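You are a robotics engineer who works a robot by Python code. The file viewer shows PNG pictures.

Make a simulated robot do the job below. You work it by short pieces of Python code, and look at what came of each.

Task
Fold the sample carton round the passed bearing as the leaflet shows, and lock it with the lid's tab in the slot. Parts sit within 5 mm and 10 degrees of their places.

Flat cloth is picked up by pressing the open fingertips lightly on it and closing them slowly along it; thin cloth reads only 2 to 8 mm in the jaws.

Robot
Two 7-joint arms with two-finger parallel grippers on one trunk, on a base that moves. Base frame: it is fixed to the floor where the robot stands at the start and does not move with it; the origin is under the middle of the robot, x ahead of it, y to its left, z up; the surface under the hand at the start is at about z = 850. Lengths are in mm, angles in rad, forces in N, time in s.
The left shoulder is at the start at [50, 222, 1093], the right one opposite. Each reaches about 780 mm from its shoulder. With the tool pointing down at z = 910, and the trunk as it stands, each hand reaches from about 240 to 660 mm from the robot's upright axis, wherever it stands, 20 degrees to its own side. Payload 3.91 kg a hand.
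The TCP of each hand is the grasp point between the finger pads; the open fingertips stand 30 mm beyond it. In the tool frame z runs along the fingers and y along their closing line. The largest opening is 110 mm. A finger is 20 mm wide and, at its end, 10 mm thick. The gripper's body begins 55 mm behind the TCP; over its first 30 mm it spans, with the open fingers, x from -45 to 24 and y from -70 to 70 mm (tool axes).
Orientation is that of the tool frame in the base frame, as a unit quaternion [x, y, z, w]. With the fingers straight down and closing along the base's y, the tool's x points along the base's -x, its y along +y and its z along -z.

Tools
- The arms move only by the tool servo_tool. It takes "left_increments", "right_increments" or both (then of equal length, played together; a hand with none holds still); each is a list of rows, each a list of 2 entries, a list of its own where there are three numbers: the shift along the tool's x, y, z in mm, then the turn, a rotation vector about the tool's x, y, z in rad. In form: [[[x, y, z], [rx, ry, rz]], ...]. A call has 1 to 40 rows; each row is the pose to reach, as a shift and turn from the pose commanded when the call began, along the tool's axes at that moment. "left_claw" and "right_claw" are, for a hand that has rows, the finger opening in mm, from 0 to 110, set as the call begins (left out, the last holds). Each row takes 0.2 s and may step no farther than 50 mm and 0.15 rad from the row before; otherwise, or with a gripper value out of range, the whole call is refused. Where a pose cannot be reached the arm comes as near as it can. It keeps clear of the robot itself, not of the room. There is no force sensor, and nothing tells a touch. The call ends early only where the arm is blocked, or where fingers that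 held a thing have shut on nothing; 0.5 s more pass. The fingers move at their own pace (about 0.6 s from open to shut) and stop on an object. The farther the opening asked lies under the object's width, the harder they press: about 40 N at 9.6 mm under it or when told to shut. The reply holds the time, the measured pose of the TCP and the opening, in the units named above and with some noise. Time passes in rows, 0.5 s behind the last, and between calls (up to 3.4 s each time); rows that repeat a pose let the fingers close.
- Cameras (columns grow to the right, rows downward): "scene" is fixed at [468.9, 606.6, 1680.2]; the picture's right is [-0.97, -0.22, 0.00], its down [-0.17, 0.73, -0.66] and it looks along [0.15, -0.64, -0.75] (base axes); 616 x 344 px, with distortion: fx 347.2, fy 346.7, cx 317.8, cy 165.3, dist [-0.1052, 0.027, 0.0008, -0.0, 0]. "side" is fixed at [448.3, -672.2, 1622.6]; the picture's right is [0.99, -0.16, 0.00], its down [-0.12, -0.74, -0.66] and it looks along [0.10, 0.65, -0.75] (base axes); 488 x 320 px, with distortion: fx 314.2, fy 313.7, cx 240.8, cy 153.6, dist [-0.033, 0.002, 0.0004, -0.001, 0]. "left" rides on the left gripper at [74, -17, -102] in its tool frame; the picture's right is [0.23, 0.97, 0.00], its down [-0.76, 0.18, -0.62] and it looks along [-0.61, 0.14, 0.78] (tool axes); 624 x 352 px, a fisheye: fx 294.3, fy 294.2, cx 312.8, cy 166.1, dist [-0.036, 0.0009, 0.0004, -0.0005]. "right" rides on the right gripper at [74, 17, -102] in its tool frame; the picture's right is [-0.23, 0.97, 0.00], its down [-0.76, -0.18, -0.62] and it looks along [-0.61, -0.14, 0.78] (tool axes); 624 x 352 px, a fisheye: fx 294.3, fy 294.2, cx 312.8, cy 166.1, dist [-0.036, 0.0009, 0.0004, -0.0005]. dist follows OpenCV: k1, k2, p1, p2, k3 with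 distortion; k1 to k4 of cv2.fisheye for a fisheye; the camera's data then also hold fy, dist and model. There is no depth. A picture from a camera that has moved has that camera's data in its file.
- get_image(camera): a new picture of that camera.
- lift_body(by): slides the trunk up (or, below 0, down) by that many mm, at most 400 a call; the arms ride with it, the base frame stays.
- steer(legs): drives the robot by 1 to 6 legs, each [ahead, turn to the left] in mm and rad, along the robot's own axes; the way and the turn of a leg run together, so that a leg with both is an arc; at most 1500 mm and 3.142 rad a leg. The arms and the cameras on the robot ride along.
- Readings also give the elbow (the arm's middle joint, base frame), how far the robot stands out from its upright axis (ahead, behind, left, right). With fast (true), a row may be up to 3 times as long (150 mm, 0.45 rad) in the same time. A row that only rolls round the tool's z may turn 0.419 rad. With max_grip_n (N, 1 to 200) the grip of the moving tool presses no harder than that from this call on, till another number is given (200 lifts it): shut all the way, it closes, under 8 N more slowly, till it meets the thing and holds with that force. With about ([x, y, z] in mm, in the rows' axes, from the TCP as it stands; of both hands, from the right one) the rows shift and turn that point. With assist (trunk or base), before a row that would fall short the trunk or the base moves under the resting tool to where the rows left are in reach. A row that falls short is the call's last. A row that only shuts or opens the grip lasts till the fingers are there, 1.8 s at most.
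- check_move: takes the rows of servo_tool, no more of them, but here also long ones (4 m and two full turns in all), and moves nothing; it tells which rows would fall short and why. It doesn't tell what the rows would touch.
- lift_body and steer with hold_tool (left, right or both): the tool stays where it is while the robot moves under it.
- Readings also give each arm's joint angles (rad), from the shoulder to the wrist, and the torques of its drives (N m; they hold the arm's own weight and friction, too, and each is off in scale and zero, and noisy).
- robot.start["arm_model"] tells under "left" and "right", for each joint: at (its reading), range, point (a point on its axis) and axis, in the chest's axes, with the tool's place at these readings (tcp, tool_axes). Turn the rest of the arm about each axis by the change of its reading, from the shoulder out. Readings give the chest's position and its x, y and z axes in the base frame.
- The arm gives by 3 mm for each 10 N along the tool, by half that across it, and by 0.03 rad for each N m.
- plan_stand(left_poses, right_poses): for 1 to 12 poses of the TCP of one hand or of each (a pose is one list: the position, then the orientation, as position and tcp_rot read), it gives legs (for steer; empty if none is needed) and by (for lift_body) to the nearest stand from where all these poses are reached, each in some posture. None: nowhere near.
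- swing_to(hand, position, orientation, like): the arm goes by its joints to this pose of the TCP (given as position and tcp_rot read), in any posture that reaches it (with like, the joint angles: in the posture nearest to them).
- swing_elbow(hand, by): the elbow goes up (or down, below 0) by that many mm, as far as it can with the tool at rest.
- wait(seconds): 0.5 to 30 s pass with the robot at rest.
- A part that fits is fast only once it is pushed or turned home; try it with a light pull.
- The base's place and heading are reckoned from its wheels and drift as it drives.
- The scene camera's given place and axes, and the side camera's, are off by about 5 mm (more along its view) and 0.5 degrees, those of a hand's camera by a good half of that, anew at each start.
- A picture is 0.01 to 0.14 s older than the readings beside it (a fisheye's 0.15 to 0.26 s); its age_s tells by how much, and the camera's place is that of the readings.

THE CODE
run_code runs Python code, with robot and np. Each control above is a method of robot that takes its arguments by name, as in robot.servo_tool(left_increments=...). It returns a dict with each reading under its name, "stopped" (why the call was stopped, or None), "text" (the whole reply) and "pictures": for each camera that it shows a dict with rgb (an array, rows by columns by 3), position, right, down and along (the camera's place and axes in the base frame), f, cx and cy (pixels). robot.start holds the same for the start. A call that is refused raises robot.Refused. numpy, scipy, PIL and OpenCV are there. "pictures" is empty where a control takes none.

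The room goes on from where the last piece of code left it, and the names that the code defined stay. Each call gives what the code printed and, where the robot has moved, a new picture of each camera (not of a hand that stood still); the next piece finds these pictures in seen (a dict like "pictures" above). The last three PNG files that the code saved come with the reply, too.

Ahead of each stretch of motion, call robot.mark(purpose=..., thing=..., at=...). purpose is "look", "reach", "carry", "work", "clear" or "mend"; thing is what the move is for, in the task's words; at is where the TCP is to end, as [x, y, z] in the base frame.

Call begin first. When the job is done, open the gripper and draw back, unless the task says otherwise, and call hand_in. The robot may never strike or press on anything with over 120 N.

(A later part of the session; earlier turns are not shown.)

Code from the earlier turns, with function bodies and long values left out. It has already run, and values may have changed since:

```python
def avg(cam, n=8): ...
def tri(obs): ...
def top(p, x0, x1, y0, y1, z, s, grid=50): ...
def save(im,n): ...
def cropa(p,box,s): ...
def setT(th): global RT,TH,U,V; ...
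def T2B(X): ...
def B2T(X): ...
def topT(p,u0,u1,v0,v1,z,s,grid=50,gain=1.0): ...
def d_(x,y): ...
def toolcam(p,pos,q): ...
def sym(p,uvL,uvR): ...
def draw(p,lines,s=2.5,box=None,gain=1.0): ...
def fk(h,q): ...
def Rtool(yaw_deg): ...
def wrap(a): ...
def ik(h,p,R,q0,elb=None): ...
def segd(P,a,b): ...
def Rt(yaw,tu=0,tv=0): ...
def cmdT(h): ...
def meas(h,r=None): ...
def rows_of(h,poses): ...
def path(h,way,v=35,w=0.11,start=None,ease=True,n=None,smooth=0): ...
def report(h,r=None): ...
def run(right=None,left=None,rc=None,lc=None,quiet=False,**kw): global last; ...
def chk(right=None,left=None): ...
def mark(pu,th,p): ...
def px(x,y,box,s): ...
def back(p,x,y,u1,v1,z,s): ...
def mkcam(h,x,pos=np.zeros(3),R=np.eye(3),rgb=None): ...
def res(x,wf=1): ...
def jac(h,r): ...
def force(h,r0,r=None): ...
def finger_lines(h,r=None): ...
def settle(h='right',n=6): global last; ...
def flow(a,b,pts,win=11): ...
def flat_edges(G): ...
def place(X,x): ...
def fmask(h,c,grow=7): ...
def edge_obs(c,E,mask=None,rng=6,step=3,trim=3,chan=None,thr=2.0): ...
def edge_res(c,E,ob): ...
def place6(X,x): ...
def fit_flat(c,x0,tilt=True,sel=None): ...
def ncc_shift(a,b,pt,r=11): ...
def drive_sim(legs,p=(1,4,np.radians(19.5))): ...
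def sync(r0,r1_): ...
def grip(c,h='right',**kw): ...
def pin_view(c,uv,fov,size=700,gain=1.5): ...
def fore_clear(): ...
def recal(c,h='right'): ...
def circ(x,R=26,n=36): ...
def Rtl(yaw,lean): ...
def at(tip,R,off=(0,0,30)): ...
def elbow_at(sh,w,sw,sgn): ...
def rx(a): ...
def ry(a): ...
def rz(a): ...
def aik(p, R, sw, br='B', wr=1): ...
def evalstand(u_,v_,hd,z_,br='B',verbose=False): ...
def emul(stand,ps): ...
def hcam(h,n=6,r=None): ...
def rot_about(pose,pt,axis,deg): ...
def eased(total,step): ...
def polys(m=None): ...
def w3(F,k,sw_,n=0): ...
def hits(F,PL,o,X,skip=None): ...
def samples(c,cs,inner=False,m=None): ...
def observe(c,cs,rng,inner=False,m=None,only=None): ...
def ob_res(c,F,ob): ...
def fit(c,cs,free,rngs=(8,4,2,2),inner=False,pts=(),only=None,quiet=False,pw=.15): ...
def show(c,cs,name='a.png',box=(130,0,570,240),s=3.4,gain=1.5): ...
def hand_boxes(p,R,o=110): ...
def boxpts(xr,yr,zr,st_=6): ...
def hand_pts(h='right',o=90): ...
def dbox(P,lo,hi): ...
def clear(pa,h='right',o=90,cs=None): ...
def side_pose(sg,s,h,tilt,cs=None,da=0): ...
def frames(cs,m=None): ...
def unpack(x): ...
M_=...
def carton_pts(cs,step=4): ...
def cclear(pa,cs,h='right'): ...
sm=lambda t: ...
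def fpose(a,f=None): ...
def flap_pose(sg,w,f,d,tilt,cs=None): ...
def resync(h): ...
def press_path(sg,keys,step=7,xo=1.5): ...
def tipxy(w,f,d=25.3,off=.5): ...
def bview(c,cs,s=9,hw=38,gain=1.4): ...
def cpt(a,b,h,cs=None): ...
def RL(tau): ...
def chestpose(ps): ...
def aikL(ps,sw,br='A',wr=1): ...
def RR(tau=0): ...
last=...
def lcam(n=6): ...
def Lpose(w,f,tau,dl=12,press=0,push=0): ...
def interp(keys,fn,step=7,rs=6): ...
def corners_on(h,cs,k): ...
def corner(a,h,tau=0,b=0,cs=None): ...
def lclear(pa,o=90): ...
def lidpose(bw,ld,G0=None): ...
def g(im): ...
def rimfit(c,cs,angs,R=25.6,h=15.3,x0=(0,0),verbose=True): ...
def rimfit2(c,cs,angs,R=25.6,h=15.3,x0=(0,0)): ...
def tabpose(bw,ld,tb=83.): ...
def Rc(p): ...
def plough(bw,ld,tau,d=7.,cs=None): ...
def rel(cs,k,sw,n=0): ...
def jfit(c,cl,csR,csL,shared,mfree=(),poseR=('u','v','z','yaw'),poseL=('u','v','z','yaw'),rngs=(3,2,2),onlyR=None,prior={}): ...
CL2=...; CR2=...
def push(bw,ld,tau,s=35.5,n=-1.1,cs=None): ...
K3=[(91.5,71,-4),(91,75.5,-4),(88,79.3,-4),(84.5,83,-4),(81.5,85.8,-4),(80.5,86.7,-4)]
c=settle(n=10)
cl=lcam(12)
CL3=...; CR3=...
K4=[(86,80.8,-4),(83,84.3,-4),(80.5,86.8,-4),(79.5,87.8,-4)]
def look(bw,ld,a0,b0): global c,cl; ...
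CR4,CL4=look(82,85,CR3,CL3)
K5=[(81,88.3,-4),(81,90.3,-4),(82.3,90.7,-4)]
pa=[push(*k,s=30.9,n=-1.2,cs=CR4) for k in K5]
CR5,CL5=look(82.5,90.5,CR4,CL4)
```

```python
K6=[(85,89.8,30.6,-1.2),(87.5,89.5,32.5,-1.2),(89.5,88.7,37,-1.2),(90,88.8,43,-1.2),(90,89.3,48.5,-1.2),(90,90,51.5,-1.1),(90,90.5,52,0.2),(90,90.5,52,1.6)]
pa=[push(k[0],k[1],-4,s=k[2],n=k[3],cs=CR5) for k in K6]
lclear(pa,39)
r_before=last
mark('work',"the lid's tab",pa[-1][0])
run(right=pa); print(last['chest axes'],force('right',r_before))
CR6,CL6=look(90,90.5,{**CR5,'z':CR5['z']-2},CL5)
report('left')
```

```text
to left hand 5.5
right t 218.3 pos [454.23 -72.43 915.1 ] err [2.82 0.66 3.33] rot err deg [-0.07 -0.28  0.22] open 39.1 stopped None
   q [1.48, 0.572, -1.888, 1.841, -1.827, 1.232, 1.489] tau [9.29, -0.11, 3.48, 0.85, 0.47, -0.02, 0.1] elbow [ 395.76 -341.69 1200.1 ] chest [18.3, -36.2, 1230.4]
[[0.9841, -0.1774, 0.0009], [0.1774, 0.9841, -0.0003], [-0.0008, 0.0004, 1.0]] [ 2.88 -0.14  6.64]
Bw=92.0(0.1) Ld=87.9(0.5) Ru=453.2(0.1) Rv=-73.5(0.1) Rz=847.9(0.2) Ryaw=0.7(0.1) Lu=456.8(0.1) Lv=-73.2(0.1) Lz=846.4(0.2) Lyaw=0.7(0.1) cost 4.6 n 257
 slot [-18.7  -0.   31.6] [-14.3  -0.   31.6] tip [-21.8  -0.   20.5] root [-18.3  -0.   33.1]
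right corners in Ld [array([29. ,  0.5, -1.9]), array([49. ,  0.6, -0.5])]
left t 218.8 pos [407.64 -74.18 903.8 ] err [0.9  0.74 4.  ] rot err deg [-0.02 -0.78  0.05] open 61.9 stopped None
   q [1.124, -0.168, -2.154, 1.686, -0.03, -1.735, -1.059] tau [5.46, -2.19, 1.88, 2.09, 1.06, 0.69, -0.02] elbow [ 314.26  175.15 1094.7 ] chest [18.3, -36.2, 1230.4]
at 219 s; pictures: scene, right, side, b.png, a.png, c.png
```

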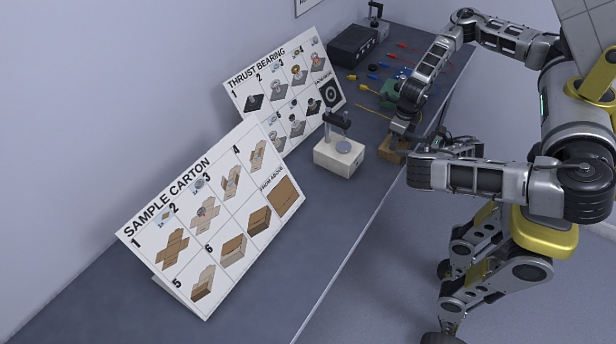

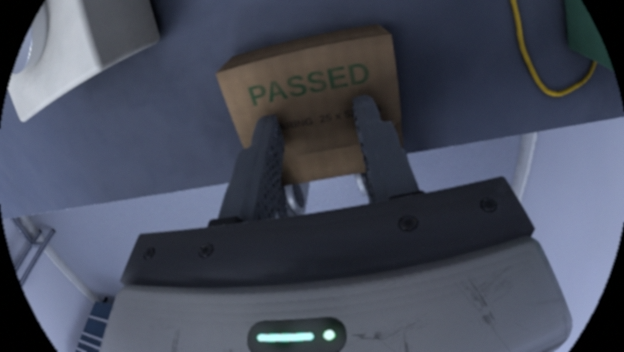

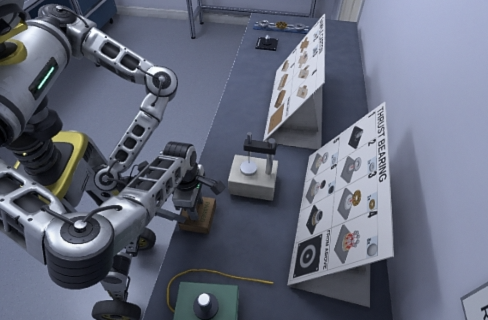

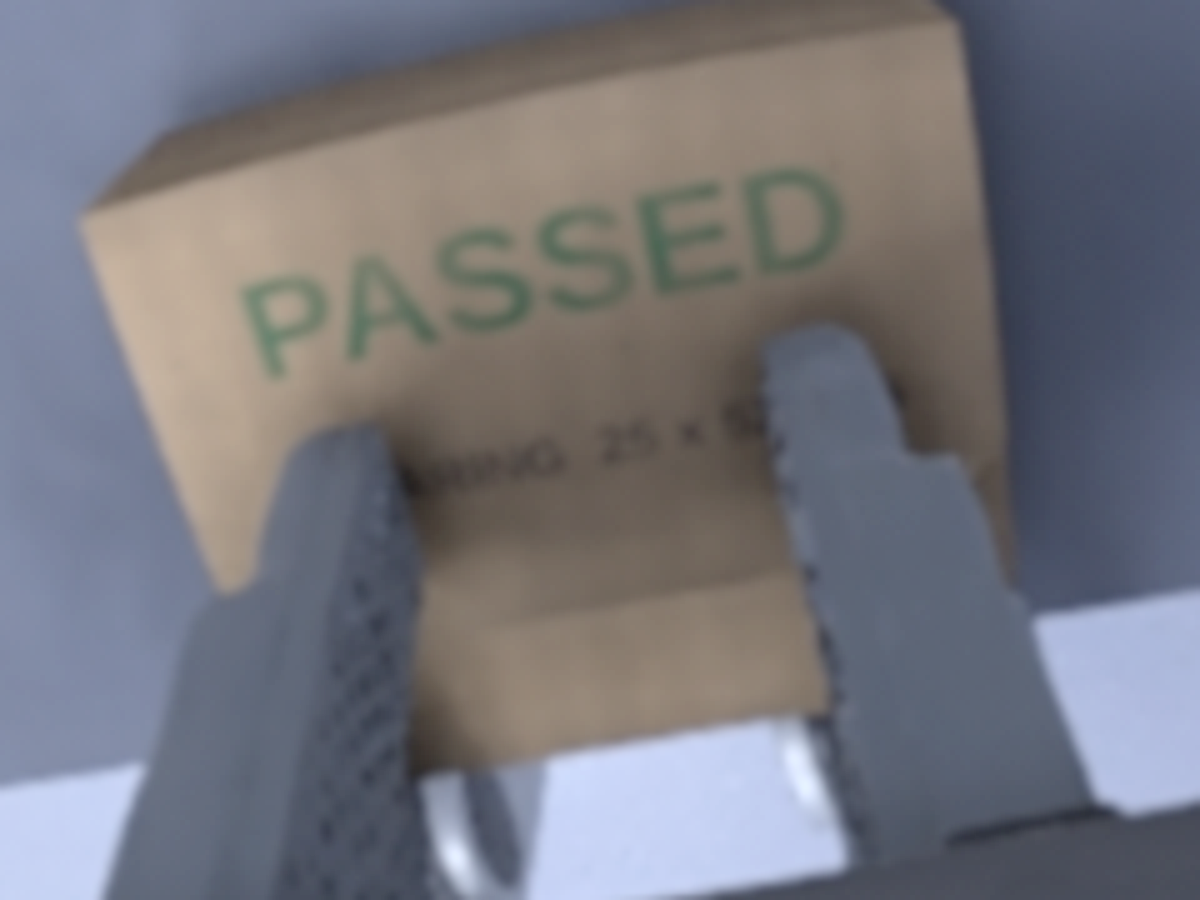

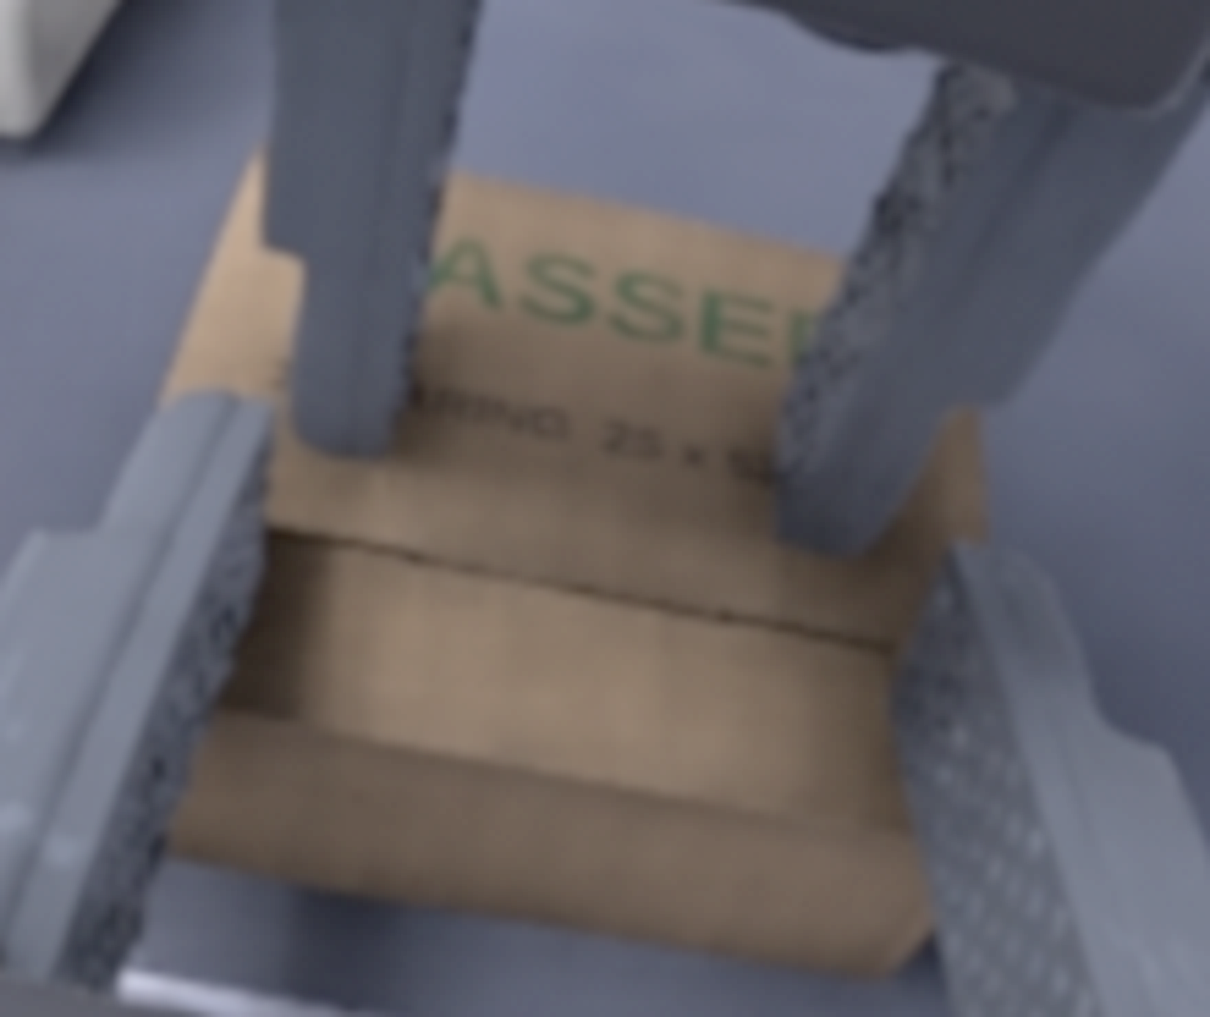

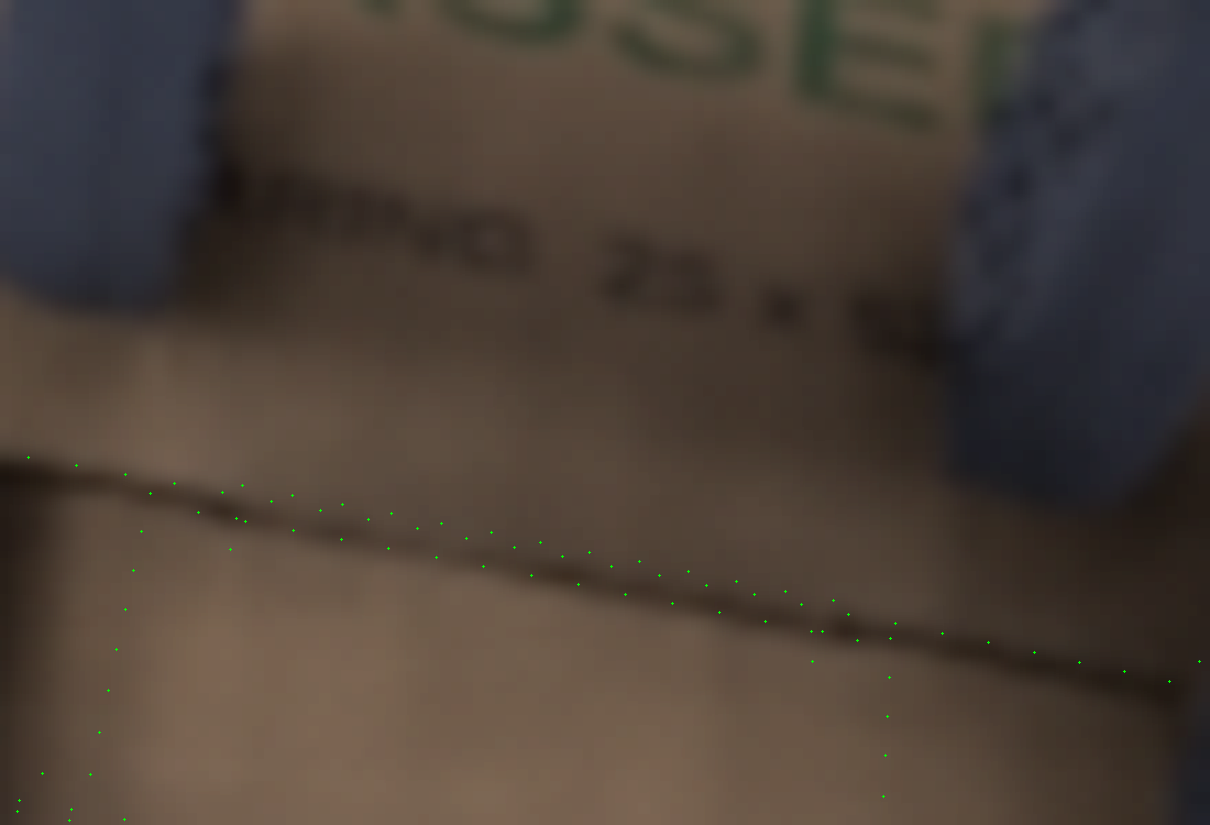

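```python
cl_home=cl; HOME=cmdT('right')
p_,R_=HOME
pa=[(p_+[dx,0,dz],R_) for dx,dz in ((.4,1.5),(.9,3.2),(1.2,5),(1.4,6.6))]
mark('clear',"the sample carton",pa[-1][0])
run(right=pa)
CR7,CL7=look(91.5,87.5,CR5,CL6)
```

```text
right t 219.9 pos [454.56 -73.06 917.2 ] err [ 1.75  0.03 -1.17] rot err deg [-0.13  0.06  0.22] open 39.1 stopped None
   q [1.485, 0.572, -1.883, 1.84, -1.815, 1.239, 1.484] tau [12.98, -0.25, 5.93, -0.42, 0.04, 0.04, -0.06] elbow [ 394.08 -344.73 1202.3 ] chest [18.4, -36.2, 1230.3]
Bw=91.7(0.1) Ld=87.4(0.4) Ru=453.7(0.1) Rv=-73.5(0.1) Rz=851.3(0.2) Ryaw=0.7(0.1) Lu=456.8(0.1) Lv=-73.2(0.1) Lz=846.4(0.2) Lyaw=0.6(0.1) cost 4.8 n 261
 slot [-18.7  -0.   31.6] [-14.3  -0.   31.6] tip [-21.8  -0.   21.3] root [-18.2   0.   33.9]
right corners in Ld [array([28.4,  0.5, -4.7]), array([48.3,  0.6, -3. ])]
at 220 s; pictures: scene, right, side, b.png, a.png, c.png
```

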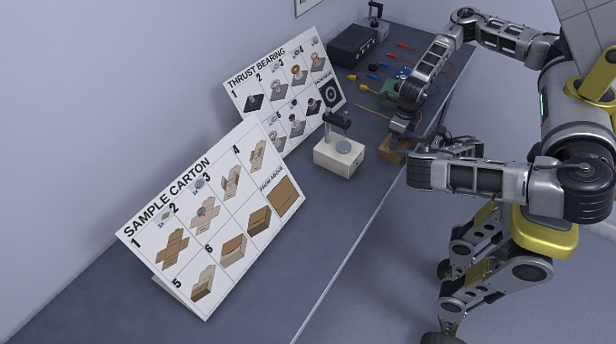

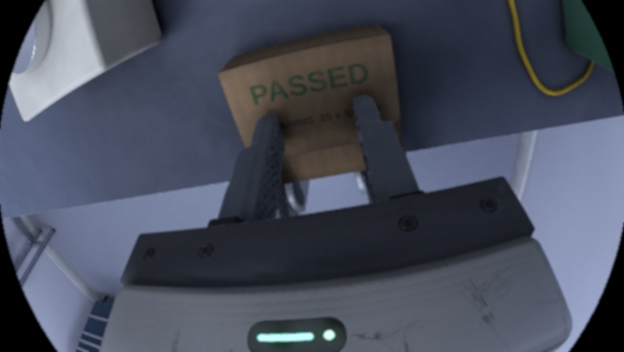

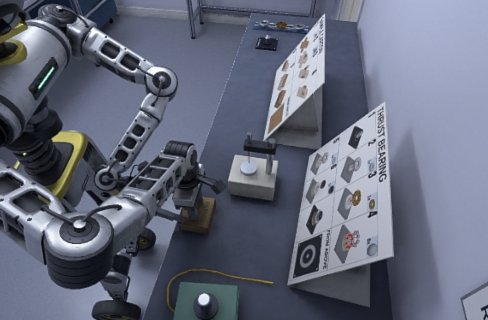

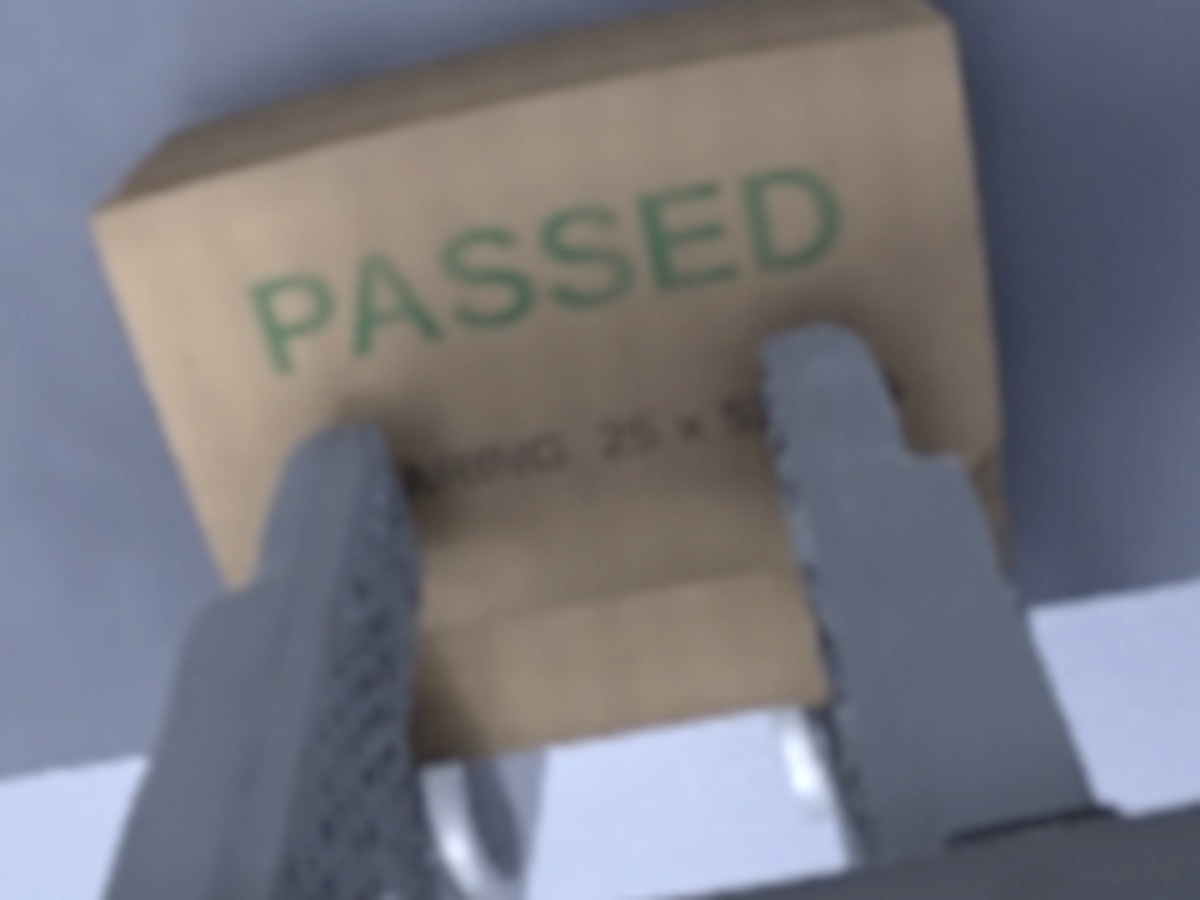

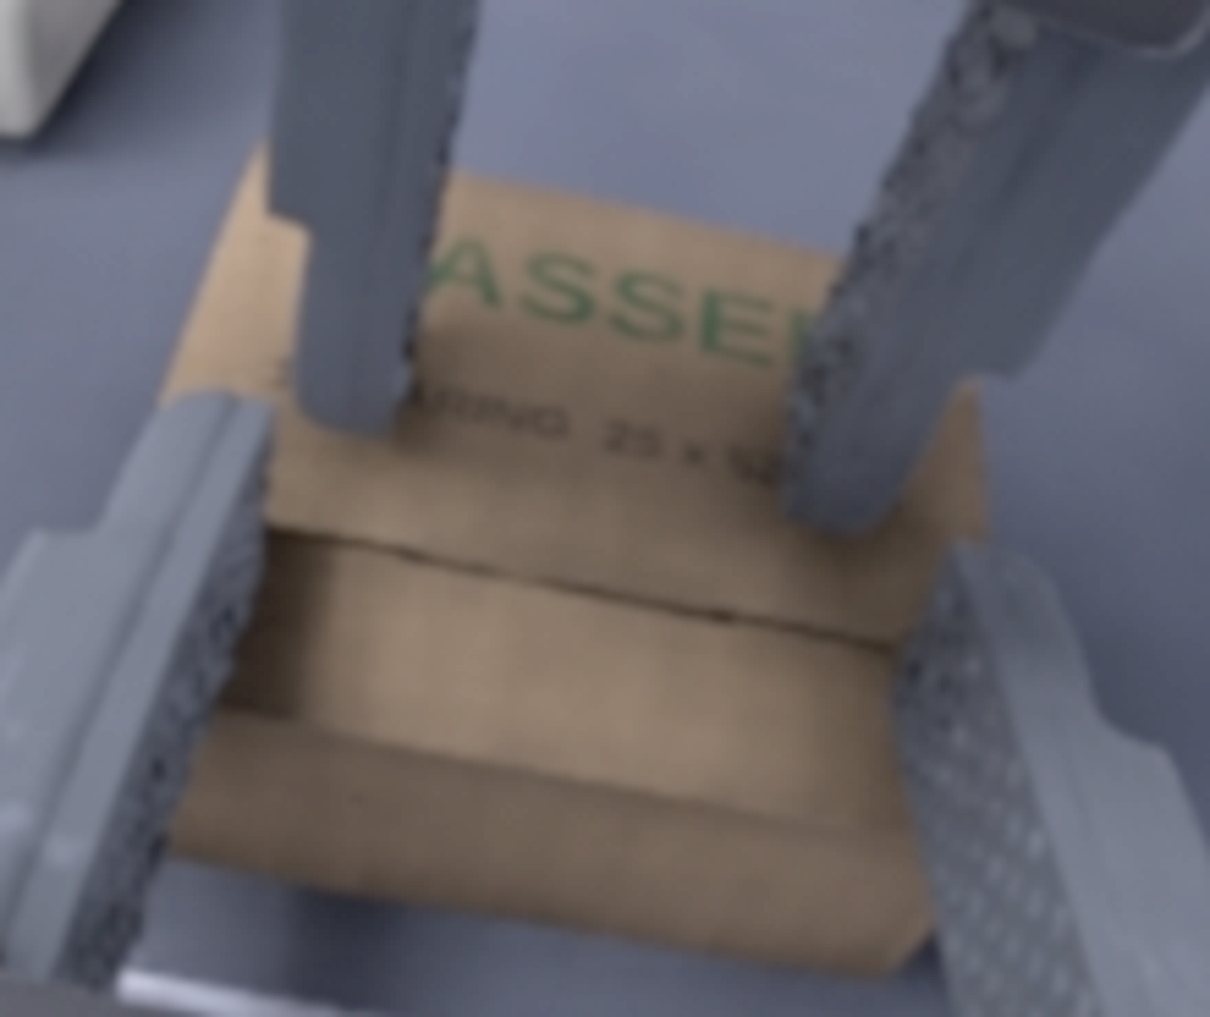

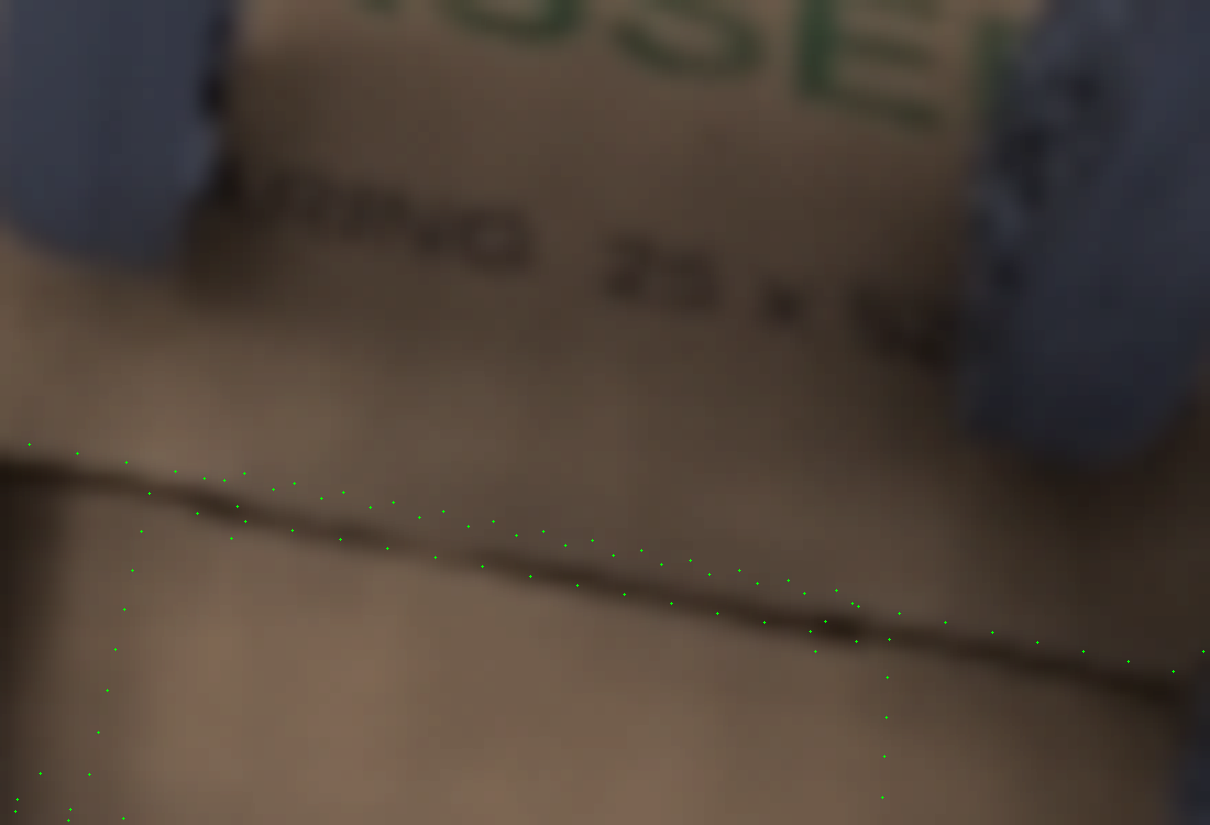

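```python
pl_,Rl_=cmdT('left'); LHOME=(pl_,Rl_)
la=[(pl_+[dx,0,dz],Rl_) for dx,dz in ((0,1.5),(0,3.2),(0,5),(-.3,7),(-1,8.8))]
mark('clear',"the sample carton",la[-1][0])
run(left=la)
CR8,CL8=look(91.7,87.6,CR7,{**CL7,'z':CL7['z']+4.5})
```

```text
left t 221.6 pos [406.36 -74.74 909.3 ] err [0.62 0.18 0.7 ] rot err deg [0.04 0.33 0.07] open 61.9 stopped None
   q [1.136, -0.161, -2.138, 1.71, -0.01, -1.74, -1.072] tau [9.72, -3.19, 4.87, 2.48, -0.8, -0.43, -0.1] elbow [ 313.16  176.46 1098.7 ] chest [19.0, -36.6, 1230.3]
Bw=91.7(0.1) Ld=87.3(0.6) Ru=453.7(0.1) Rv=-73.5(0.1) Rz=851.1(0.2) Ryaw=0.7(0.1) Lu=456.6(0.1) Lv=-73.9(0.1) Lz=851.3(0.2) Lyaw=0.7(0.1) cost 4.3 n 259
 slot [-18.7   0.   31.6] [-14.3   0.   31.6] tip [-21.8   0.   21.4] root [-18.2   0.   34. ]
right corners in Ld [array([28.3,  0.5, -4.9]), array([48.2,  0.6, -3.1])]
at 222 s; pictures: scene, left, side, b.png, a.png, c.png
```

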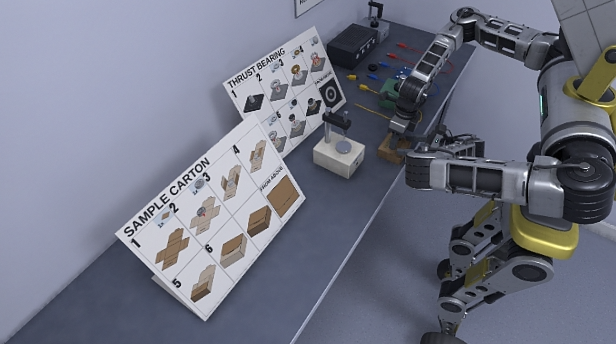

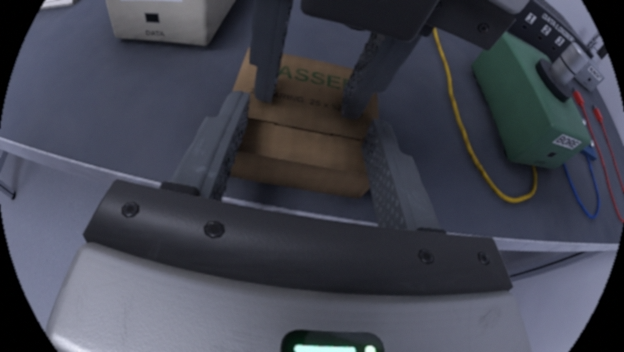

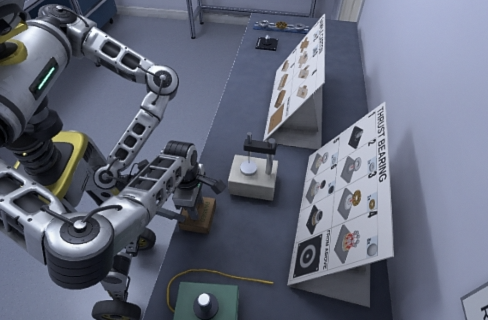

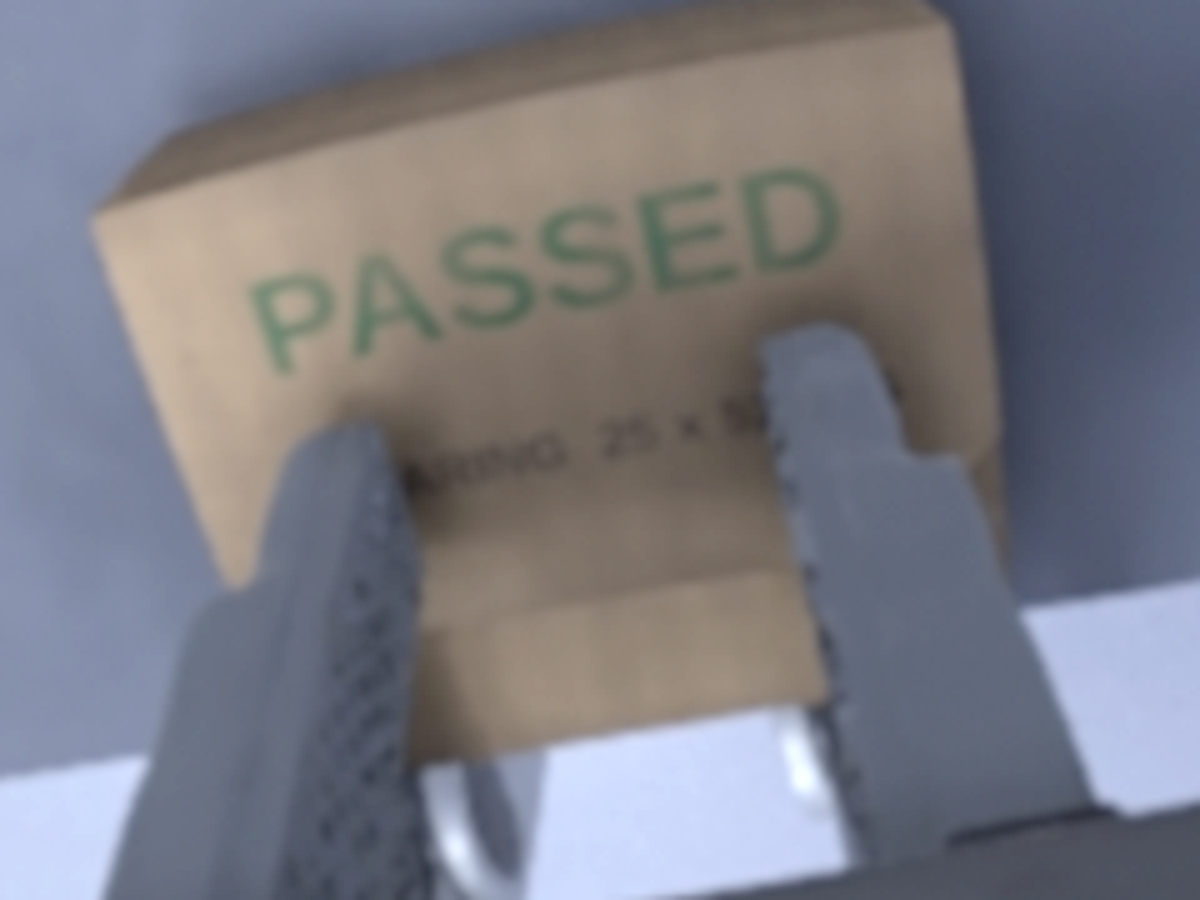

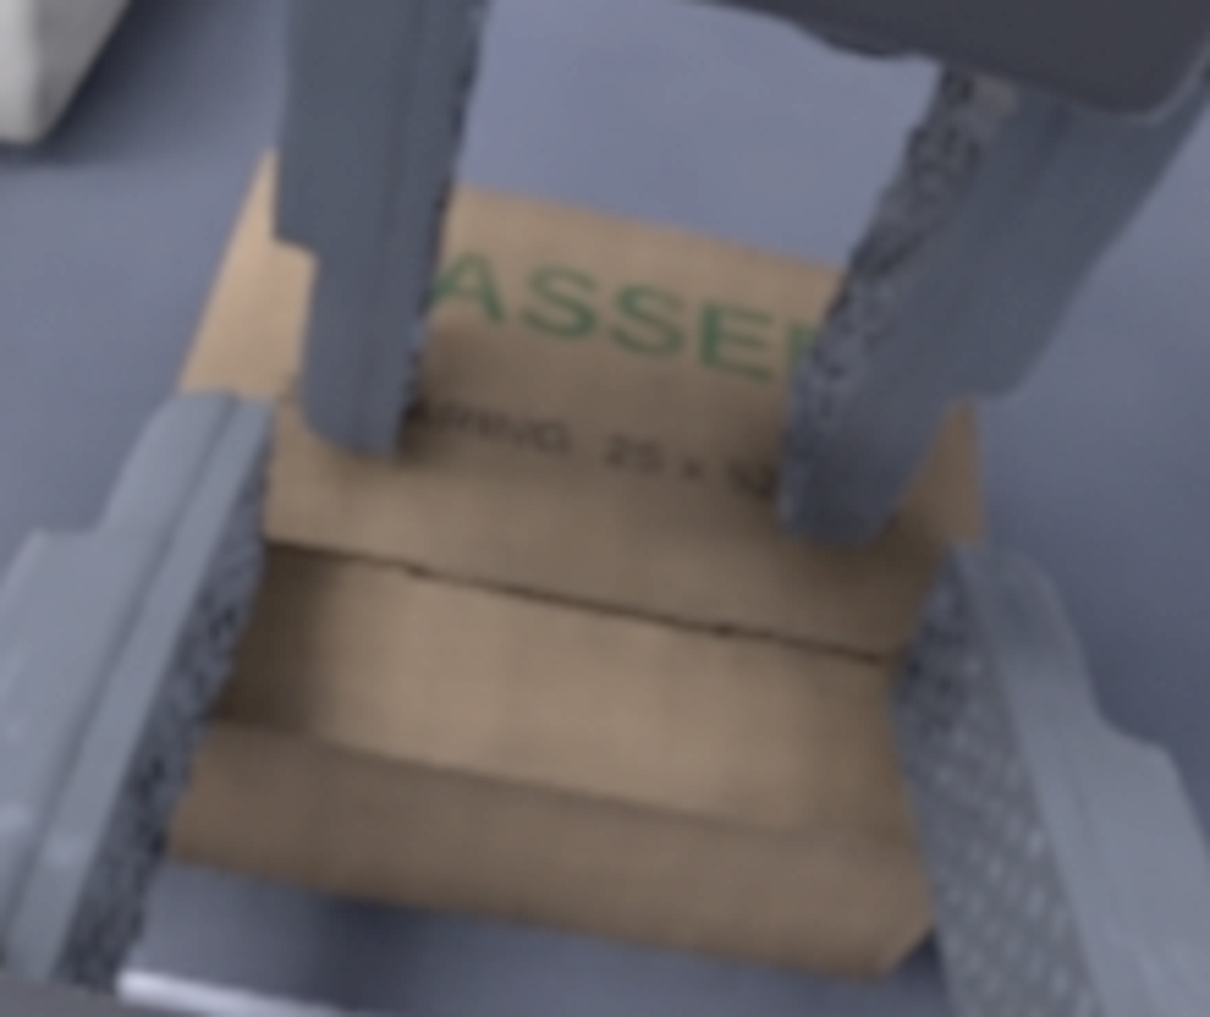

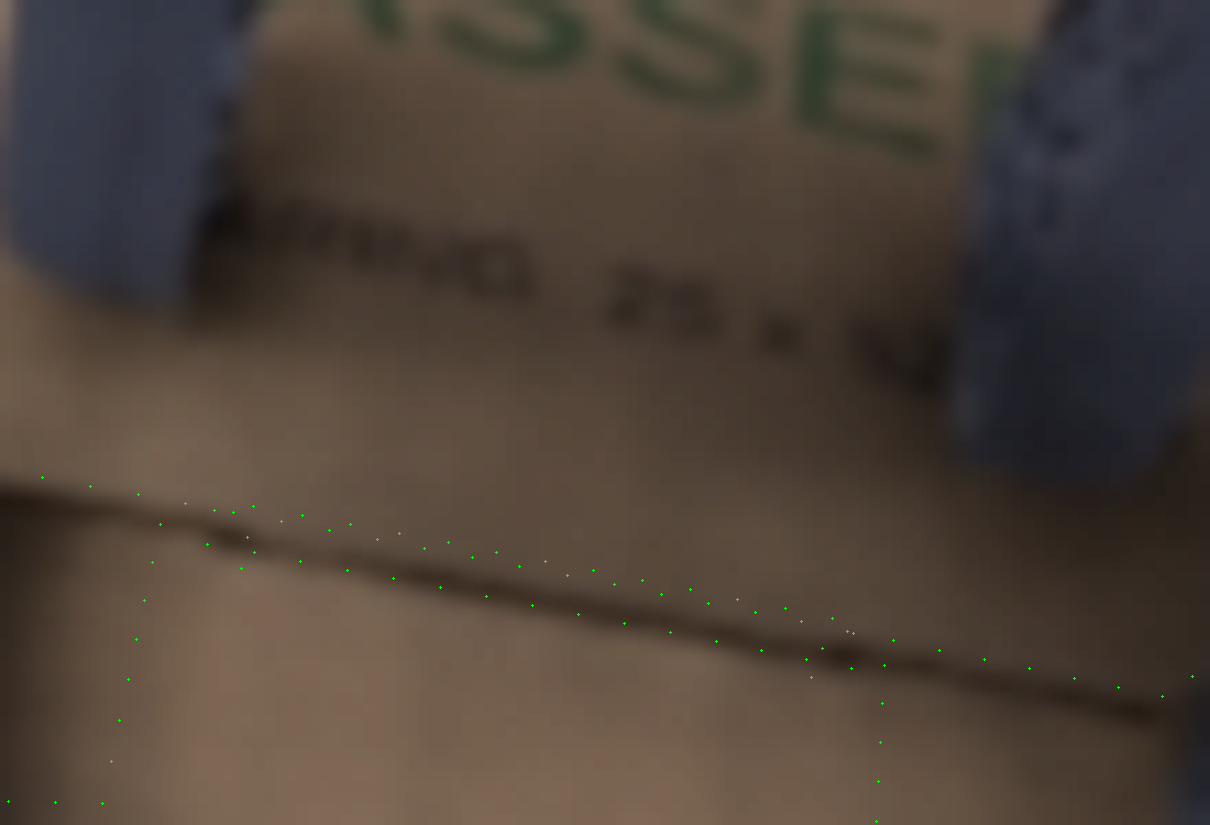

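```python
p_,R_=cmdT('right'); pl_,Rl_=cmdT('left')
pa=path('right',[(p_+[3,0,22],R_),(p_+[10,-25,120],RR(0))],v=22,smooth=1)
la=path('left',[(pl_+[-16,0,14],Rl_),(pl_+[-55,40,75],Rl_)],n=len(pa),smooth=1)
clear(pa,o=90); clear(la,'left',90)
if chk(right=pa,left=la):
    mark('clear',"the sample carton",pa[-1][0])
    run(right=pa,left=la,rc=90,lc=90)
    c=settle(n=12); cl=lcam(12)
    a_,b_=jfit(c,cl,CR8,CL8,['Bw','Ld'],onlyR=['Bw','Ld','Ff'],rngs=(5,3,2,2))
    save(g(cropa(c,(220,0,420,140),6)),'b.png')
    save(g(cropa(cl,(220,30,480,210),4.8)),'a.png')
    sd=avg('side',12); sc=avg('scene',12)
    save(np.hstack([g(cropa(sd,(170,185,230,245),12)),g(cropa(sc,(368,125,416,173),15))]),'c.png')
```

```text
body {'table': 132, 'white': 92, 'gauge': 105, 'green': 156, 'spindle': 164, 'TB': 245} fingers {}
body {'table': 89, 'white': 177, 'gauge': 210, 'green': 188, 'spindle': 229, 'TB': 358} fingers {}
check: every row is in reach
right t 224.8 pos [ 462.98  -98.93 1038.8 ] err [ 0.17 -0.84  0.43] rot err deg [ 0.16 -0.06  0.23] open 89.4 stopped None
   q [1.707, 0.693, -1.745, 1.892, -1.497, 1.447, 1.339] tau [13.18, 0.42, 6.09, -0.96, -0.01, 0.03, 0.04] elbow [ 381.1  -376.38 1260.2 ] chest [19.2, -38.2, 1231.4]
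left t 224.8 pos [351.21 -34.65 983.6 ] err [0.47 0.27 0.  ] rot err deg [ 0.1   0.34 -0.02] open 90.1 stopped None
   q [1.426, -0.19, -2.18, 2.126, 0.264, -1.995, -0.855] tau [8.58, -1.38, 4.43, 1.82, -0.72, -0.55, -0.09] elbow [ 337.28  171.84 1178.2 ] chest [19.2, -38.2, 1231.4]
Bw=91.5(0.2) Ld=86.2(0.8) Ru=455.9(0.1) Rv=-73.9(0.1) Rz=852.7(0.4) Ryaw=0.7(0.1) Lu=456.8(0.2) Lv=-72.7(0.1) Lz=850.6(0.4) Lyaw=0.3(0.1) cost 24.4 n 486
at 225 s; pictures: scene, right, left, side, b.png, a.png, c.png
```

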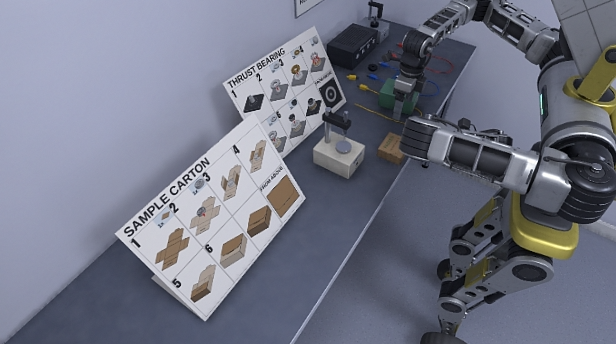

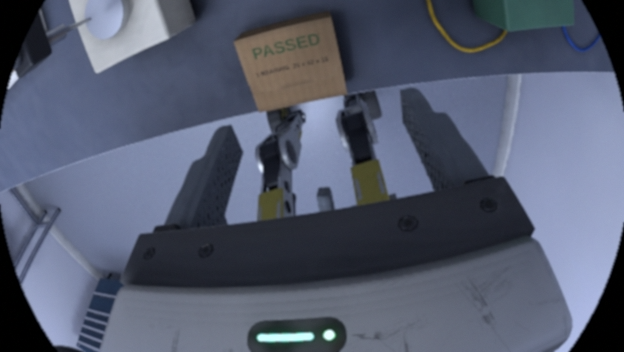

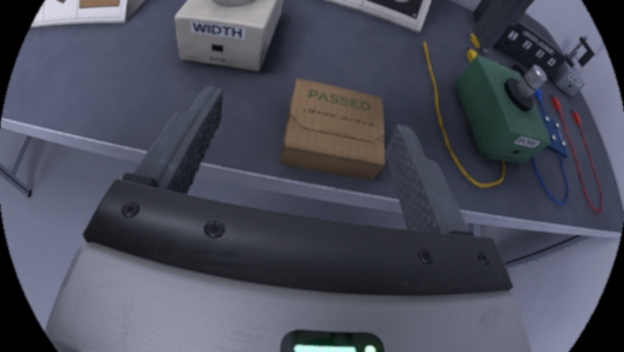

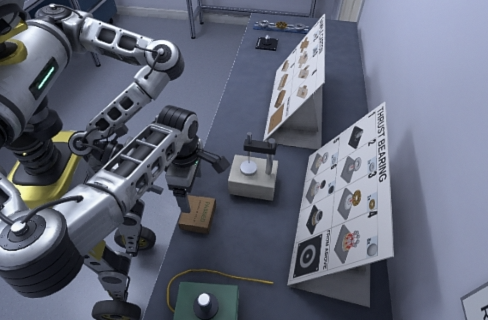

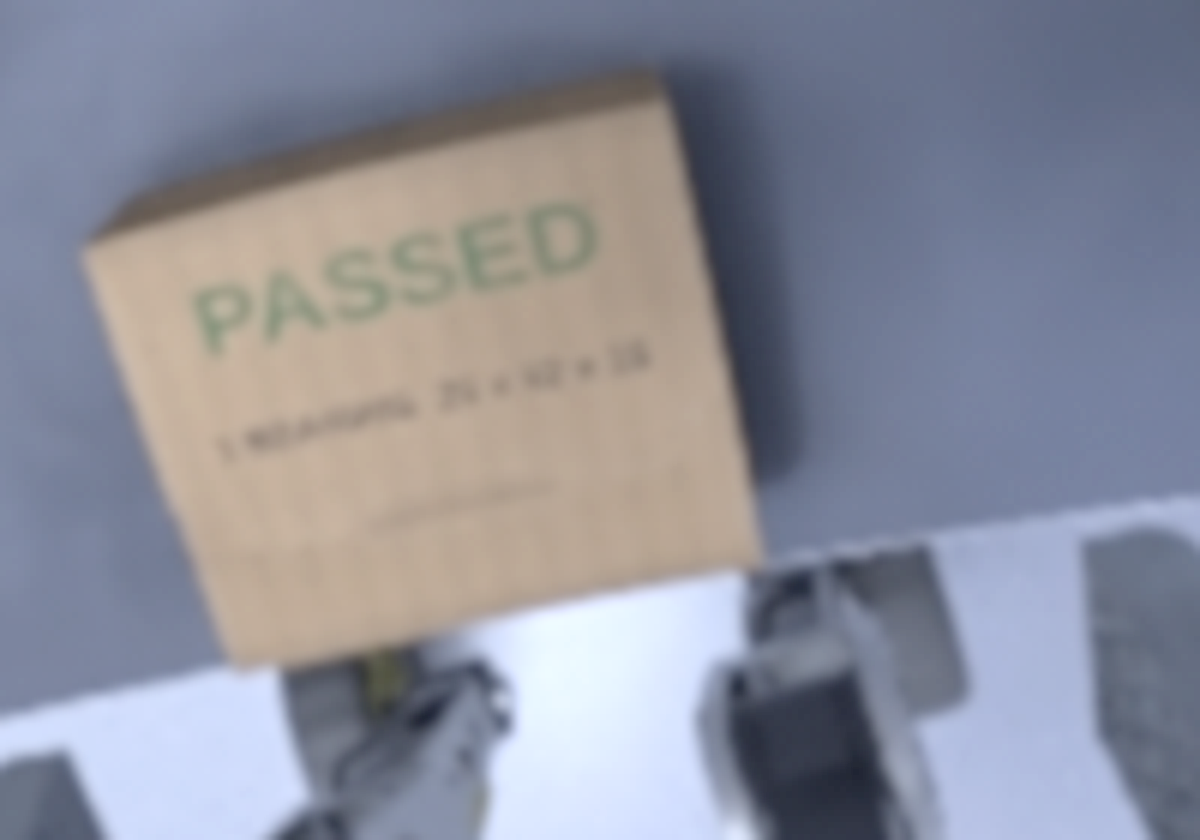

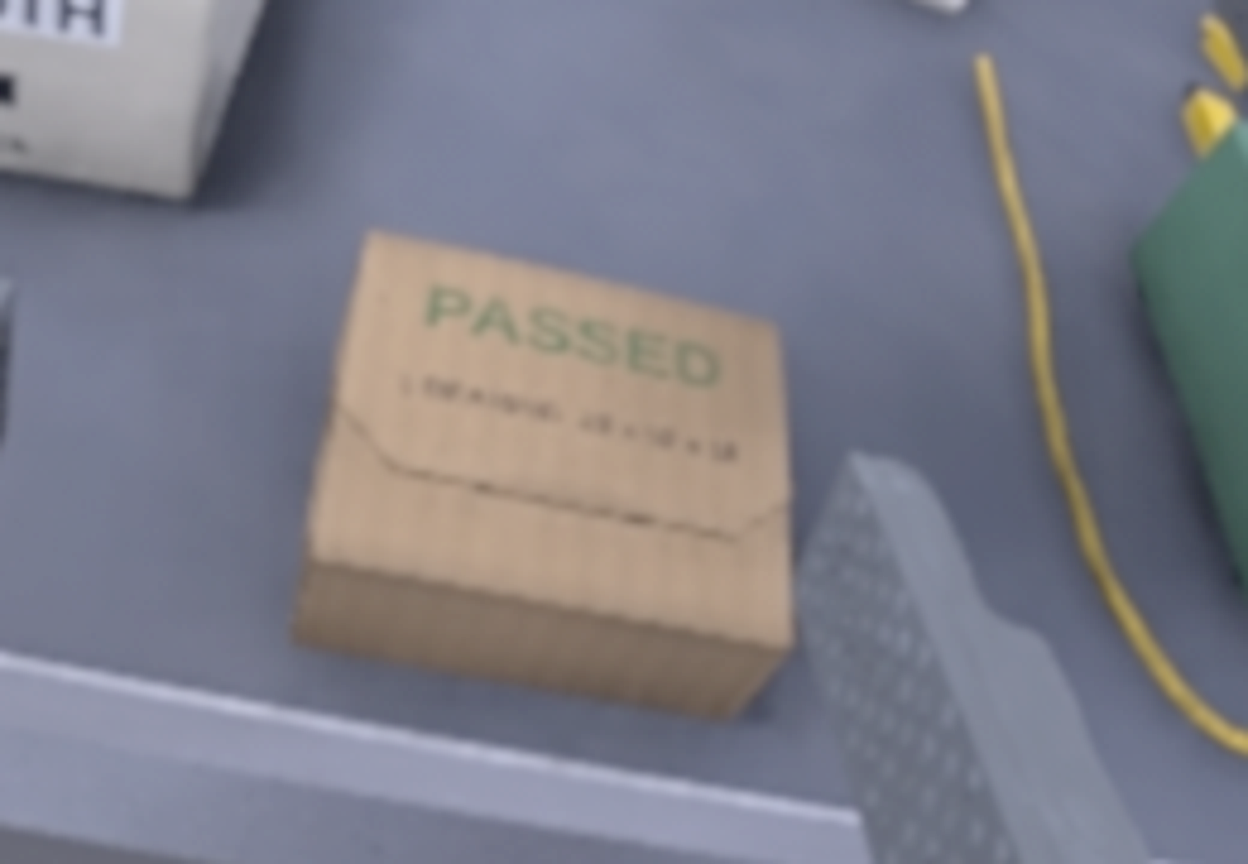

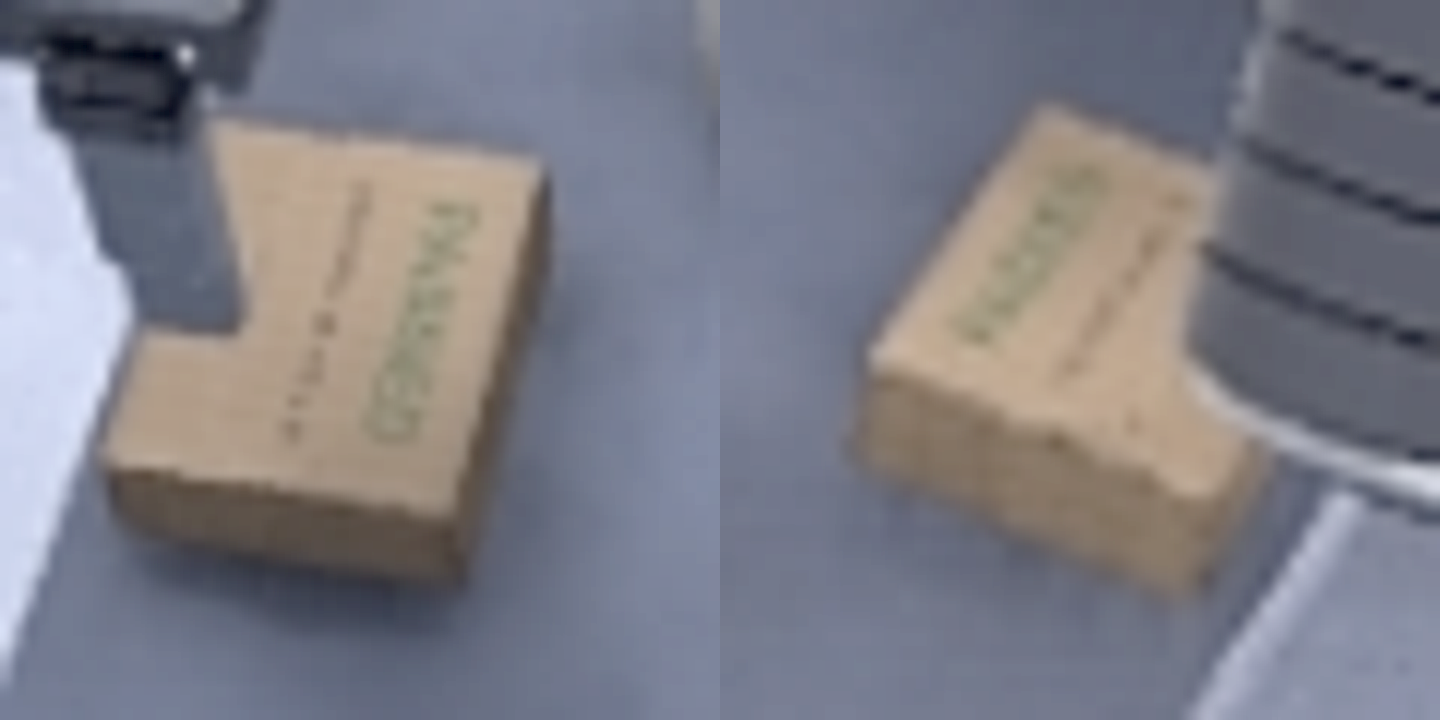

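```python
P0=robot.start['pictures']
s0=dict(sd); s0['rgb']=P0['side']['rgb']; s1=dict(sc); s1['rgb']=P0['scene']['rgb']
save(np.hstack([g(cropa(s0,(140,0,410,320),2.6)),g(cropa(sd,(140,0,410,320),2.6))]),'a.png')
save(np.hstack([g(cropa(s1,(100,0,490,330),2)),g(cropa(sc,(100,0,490,330),2))]),'b.png')
```

```text
at 225 s; pictures: a.png, b.png
```

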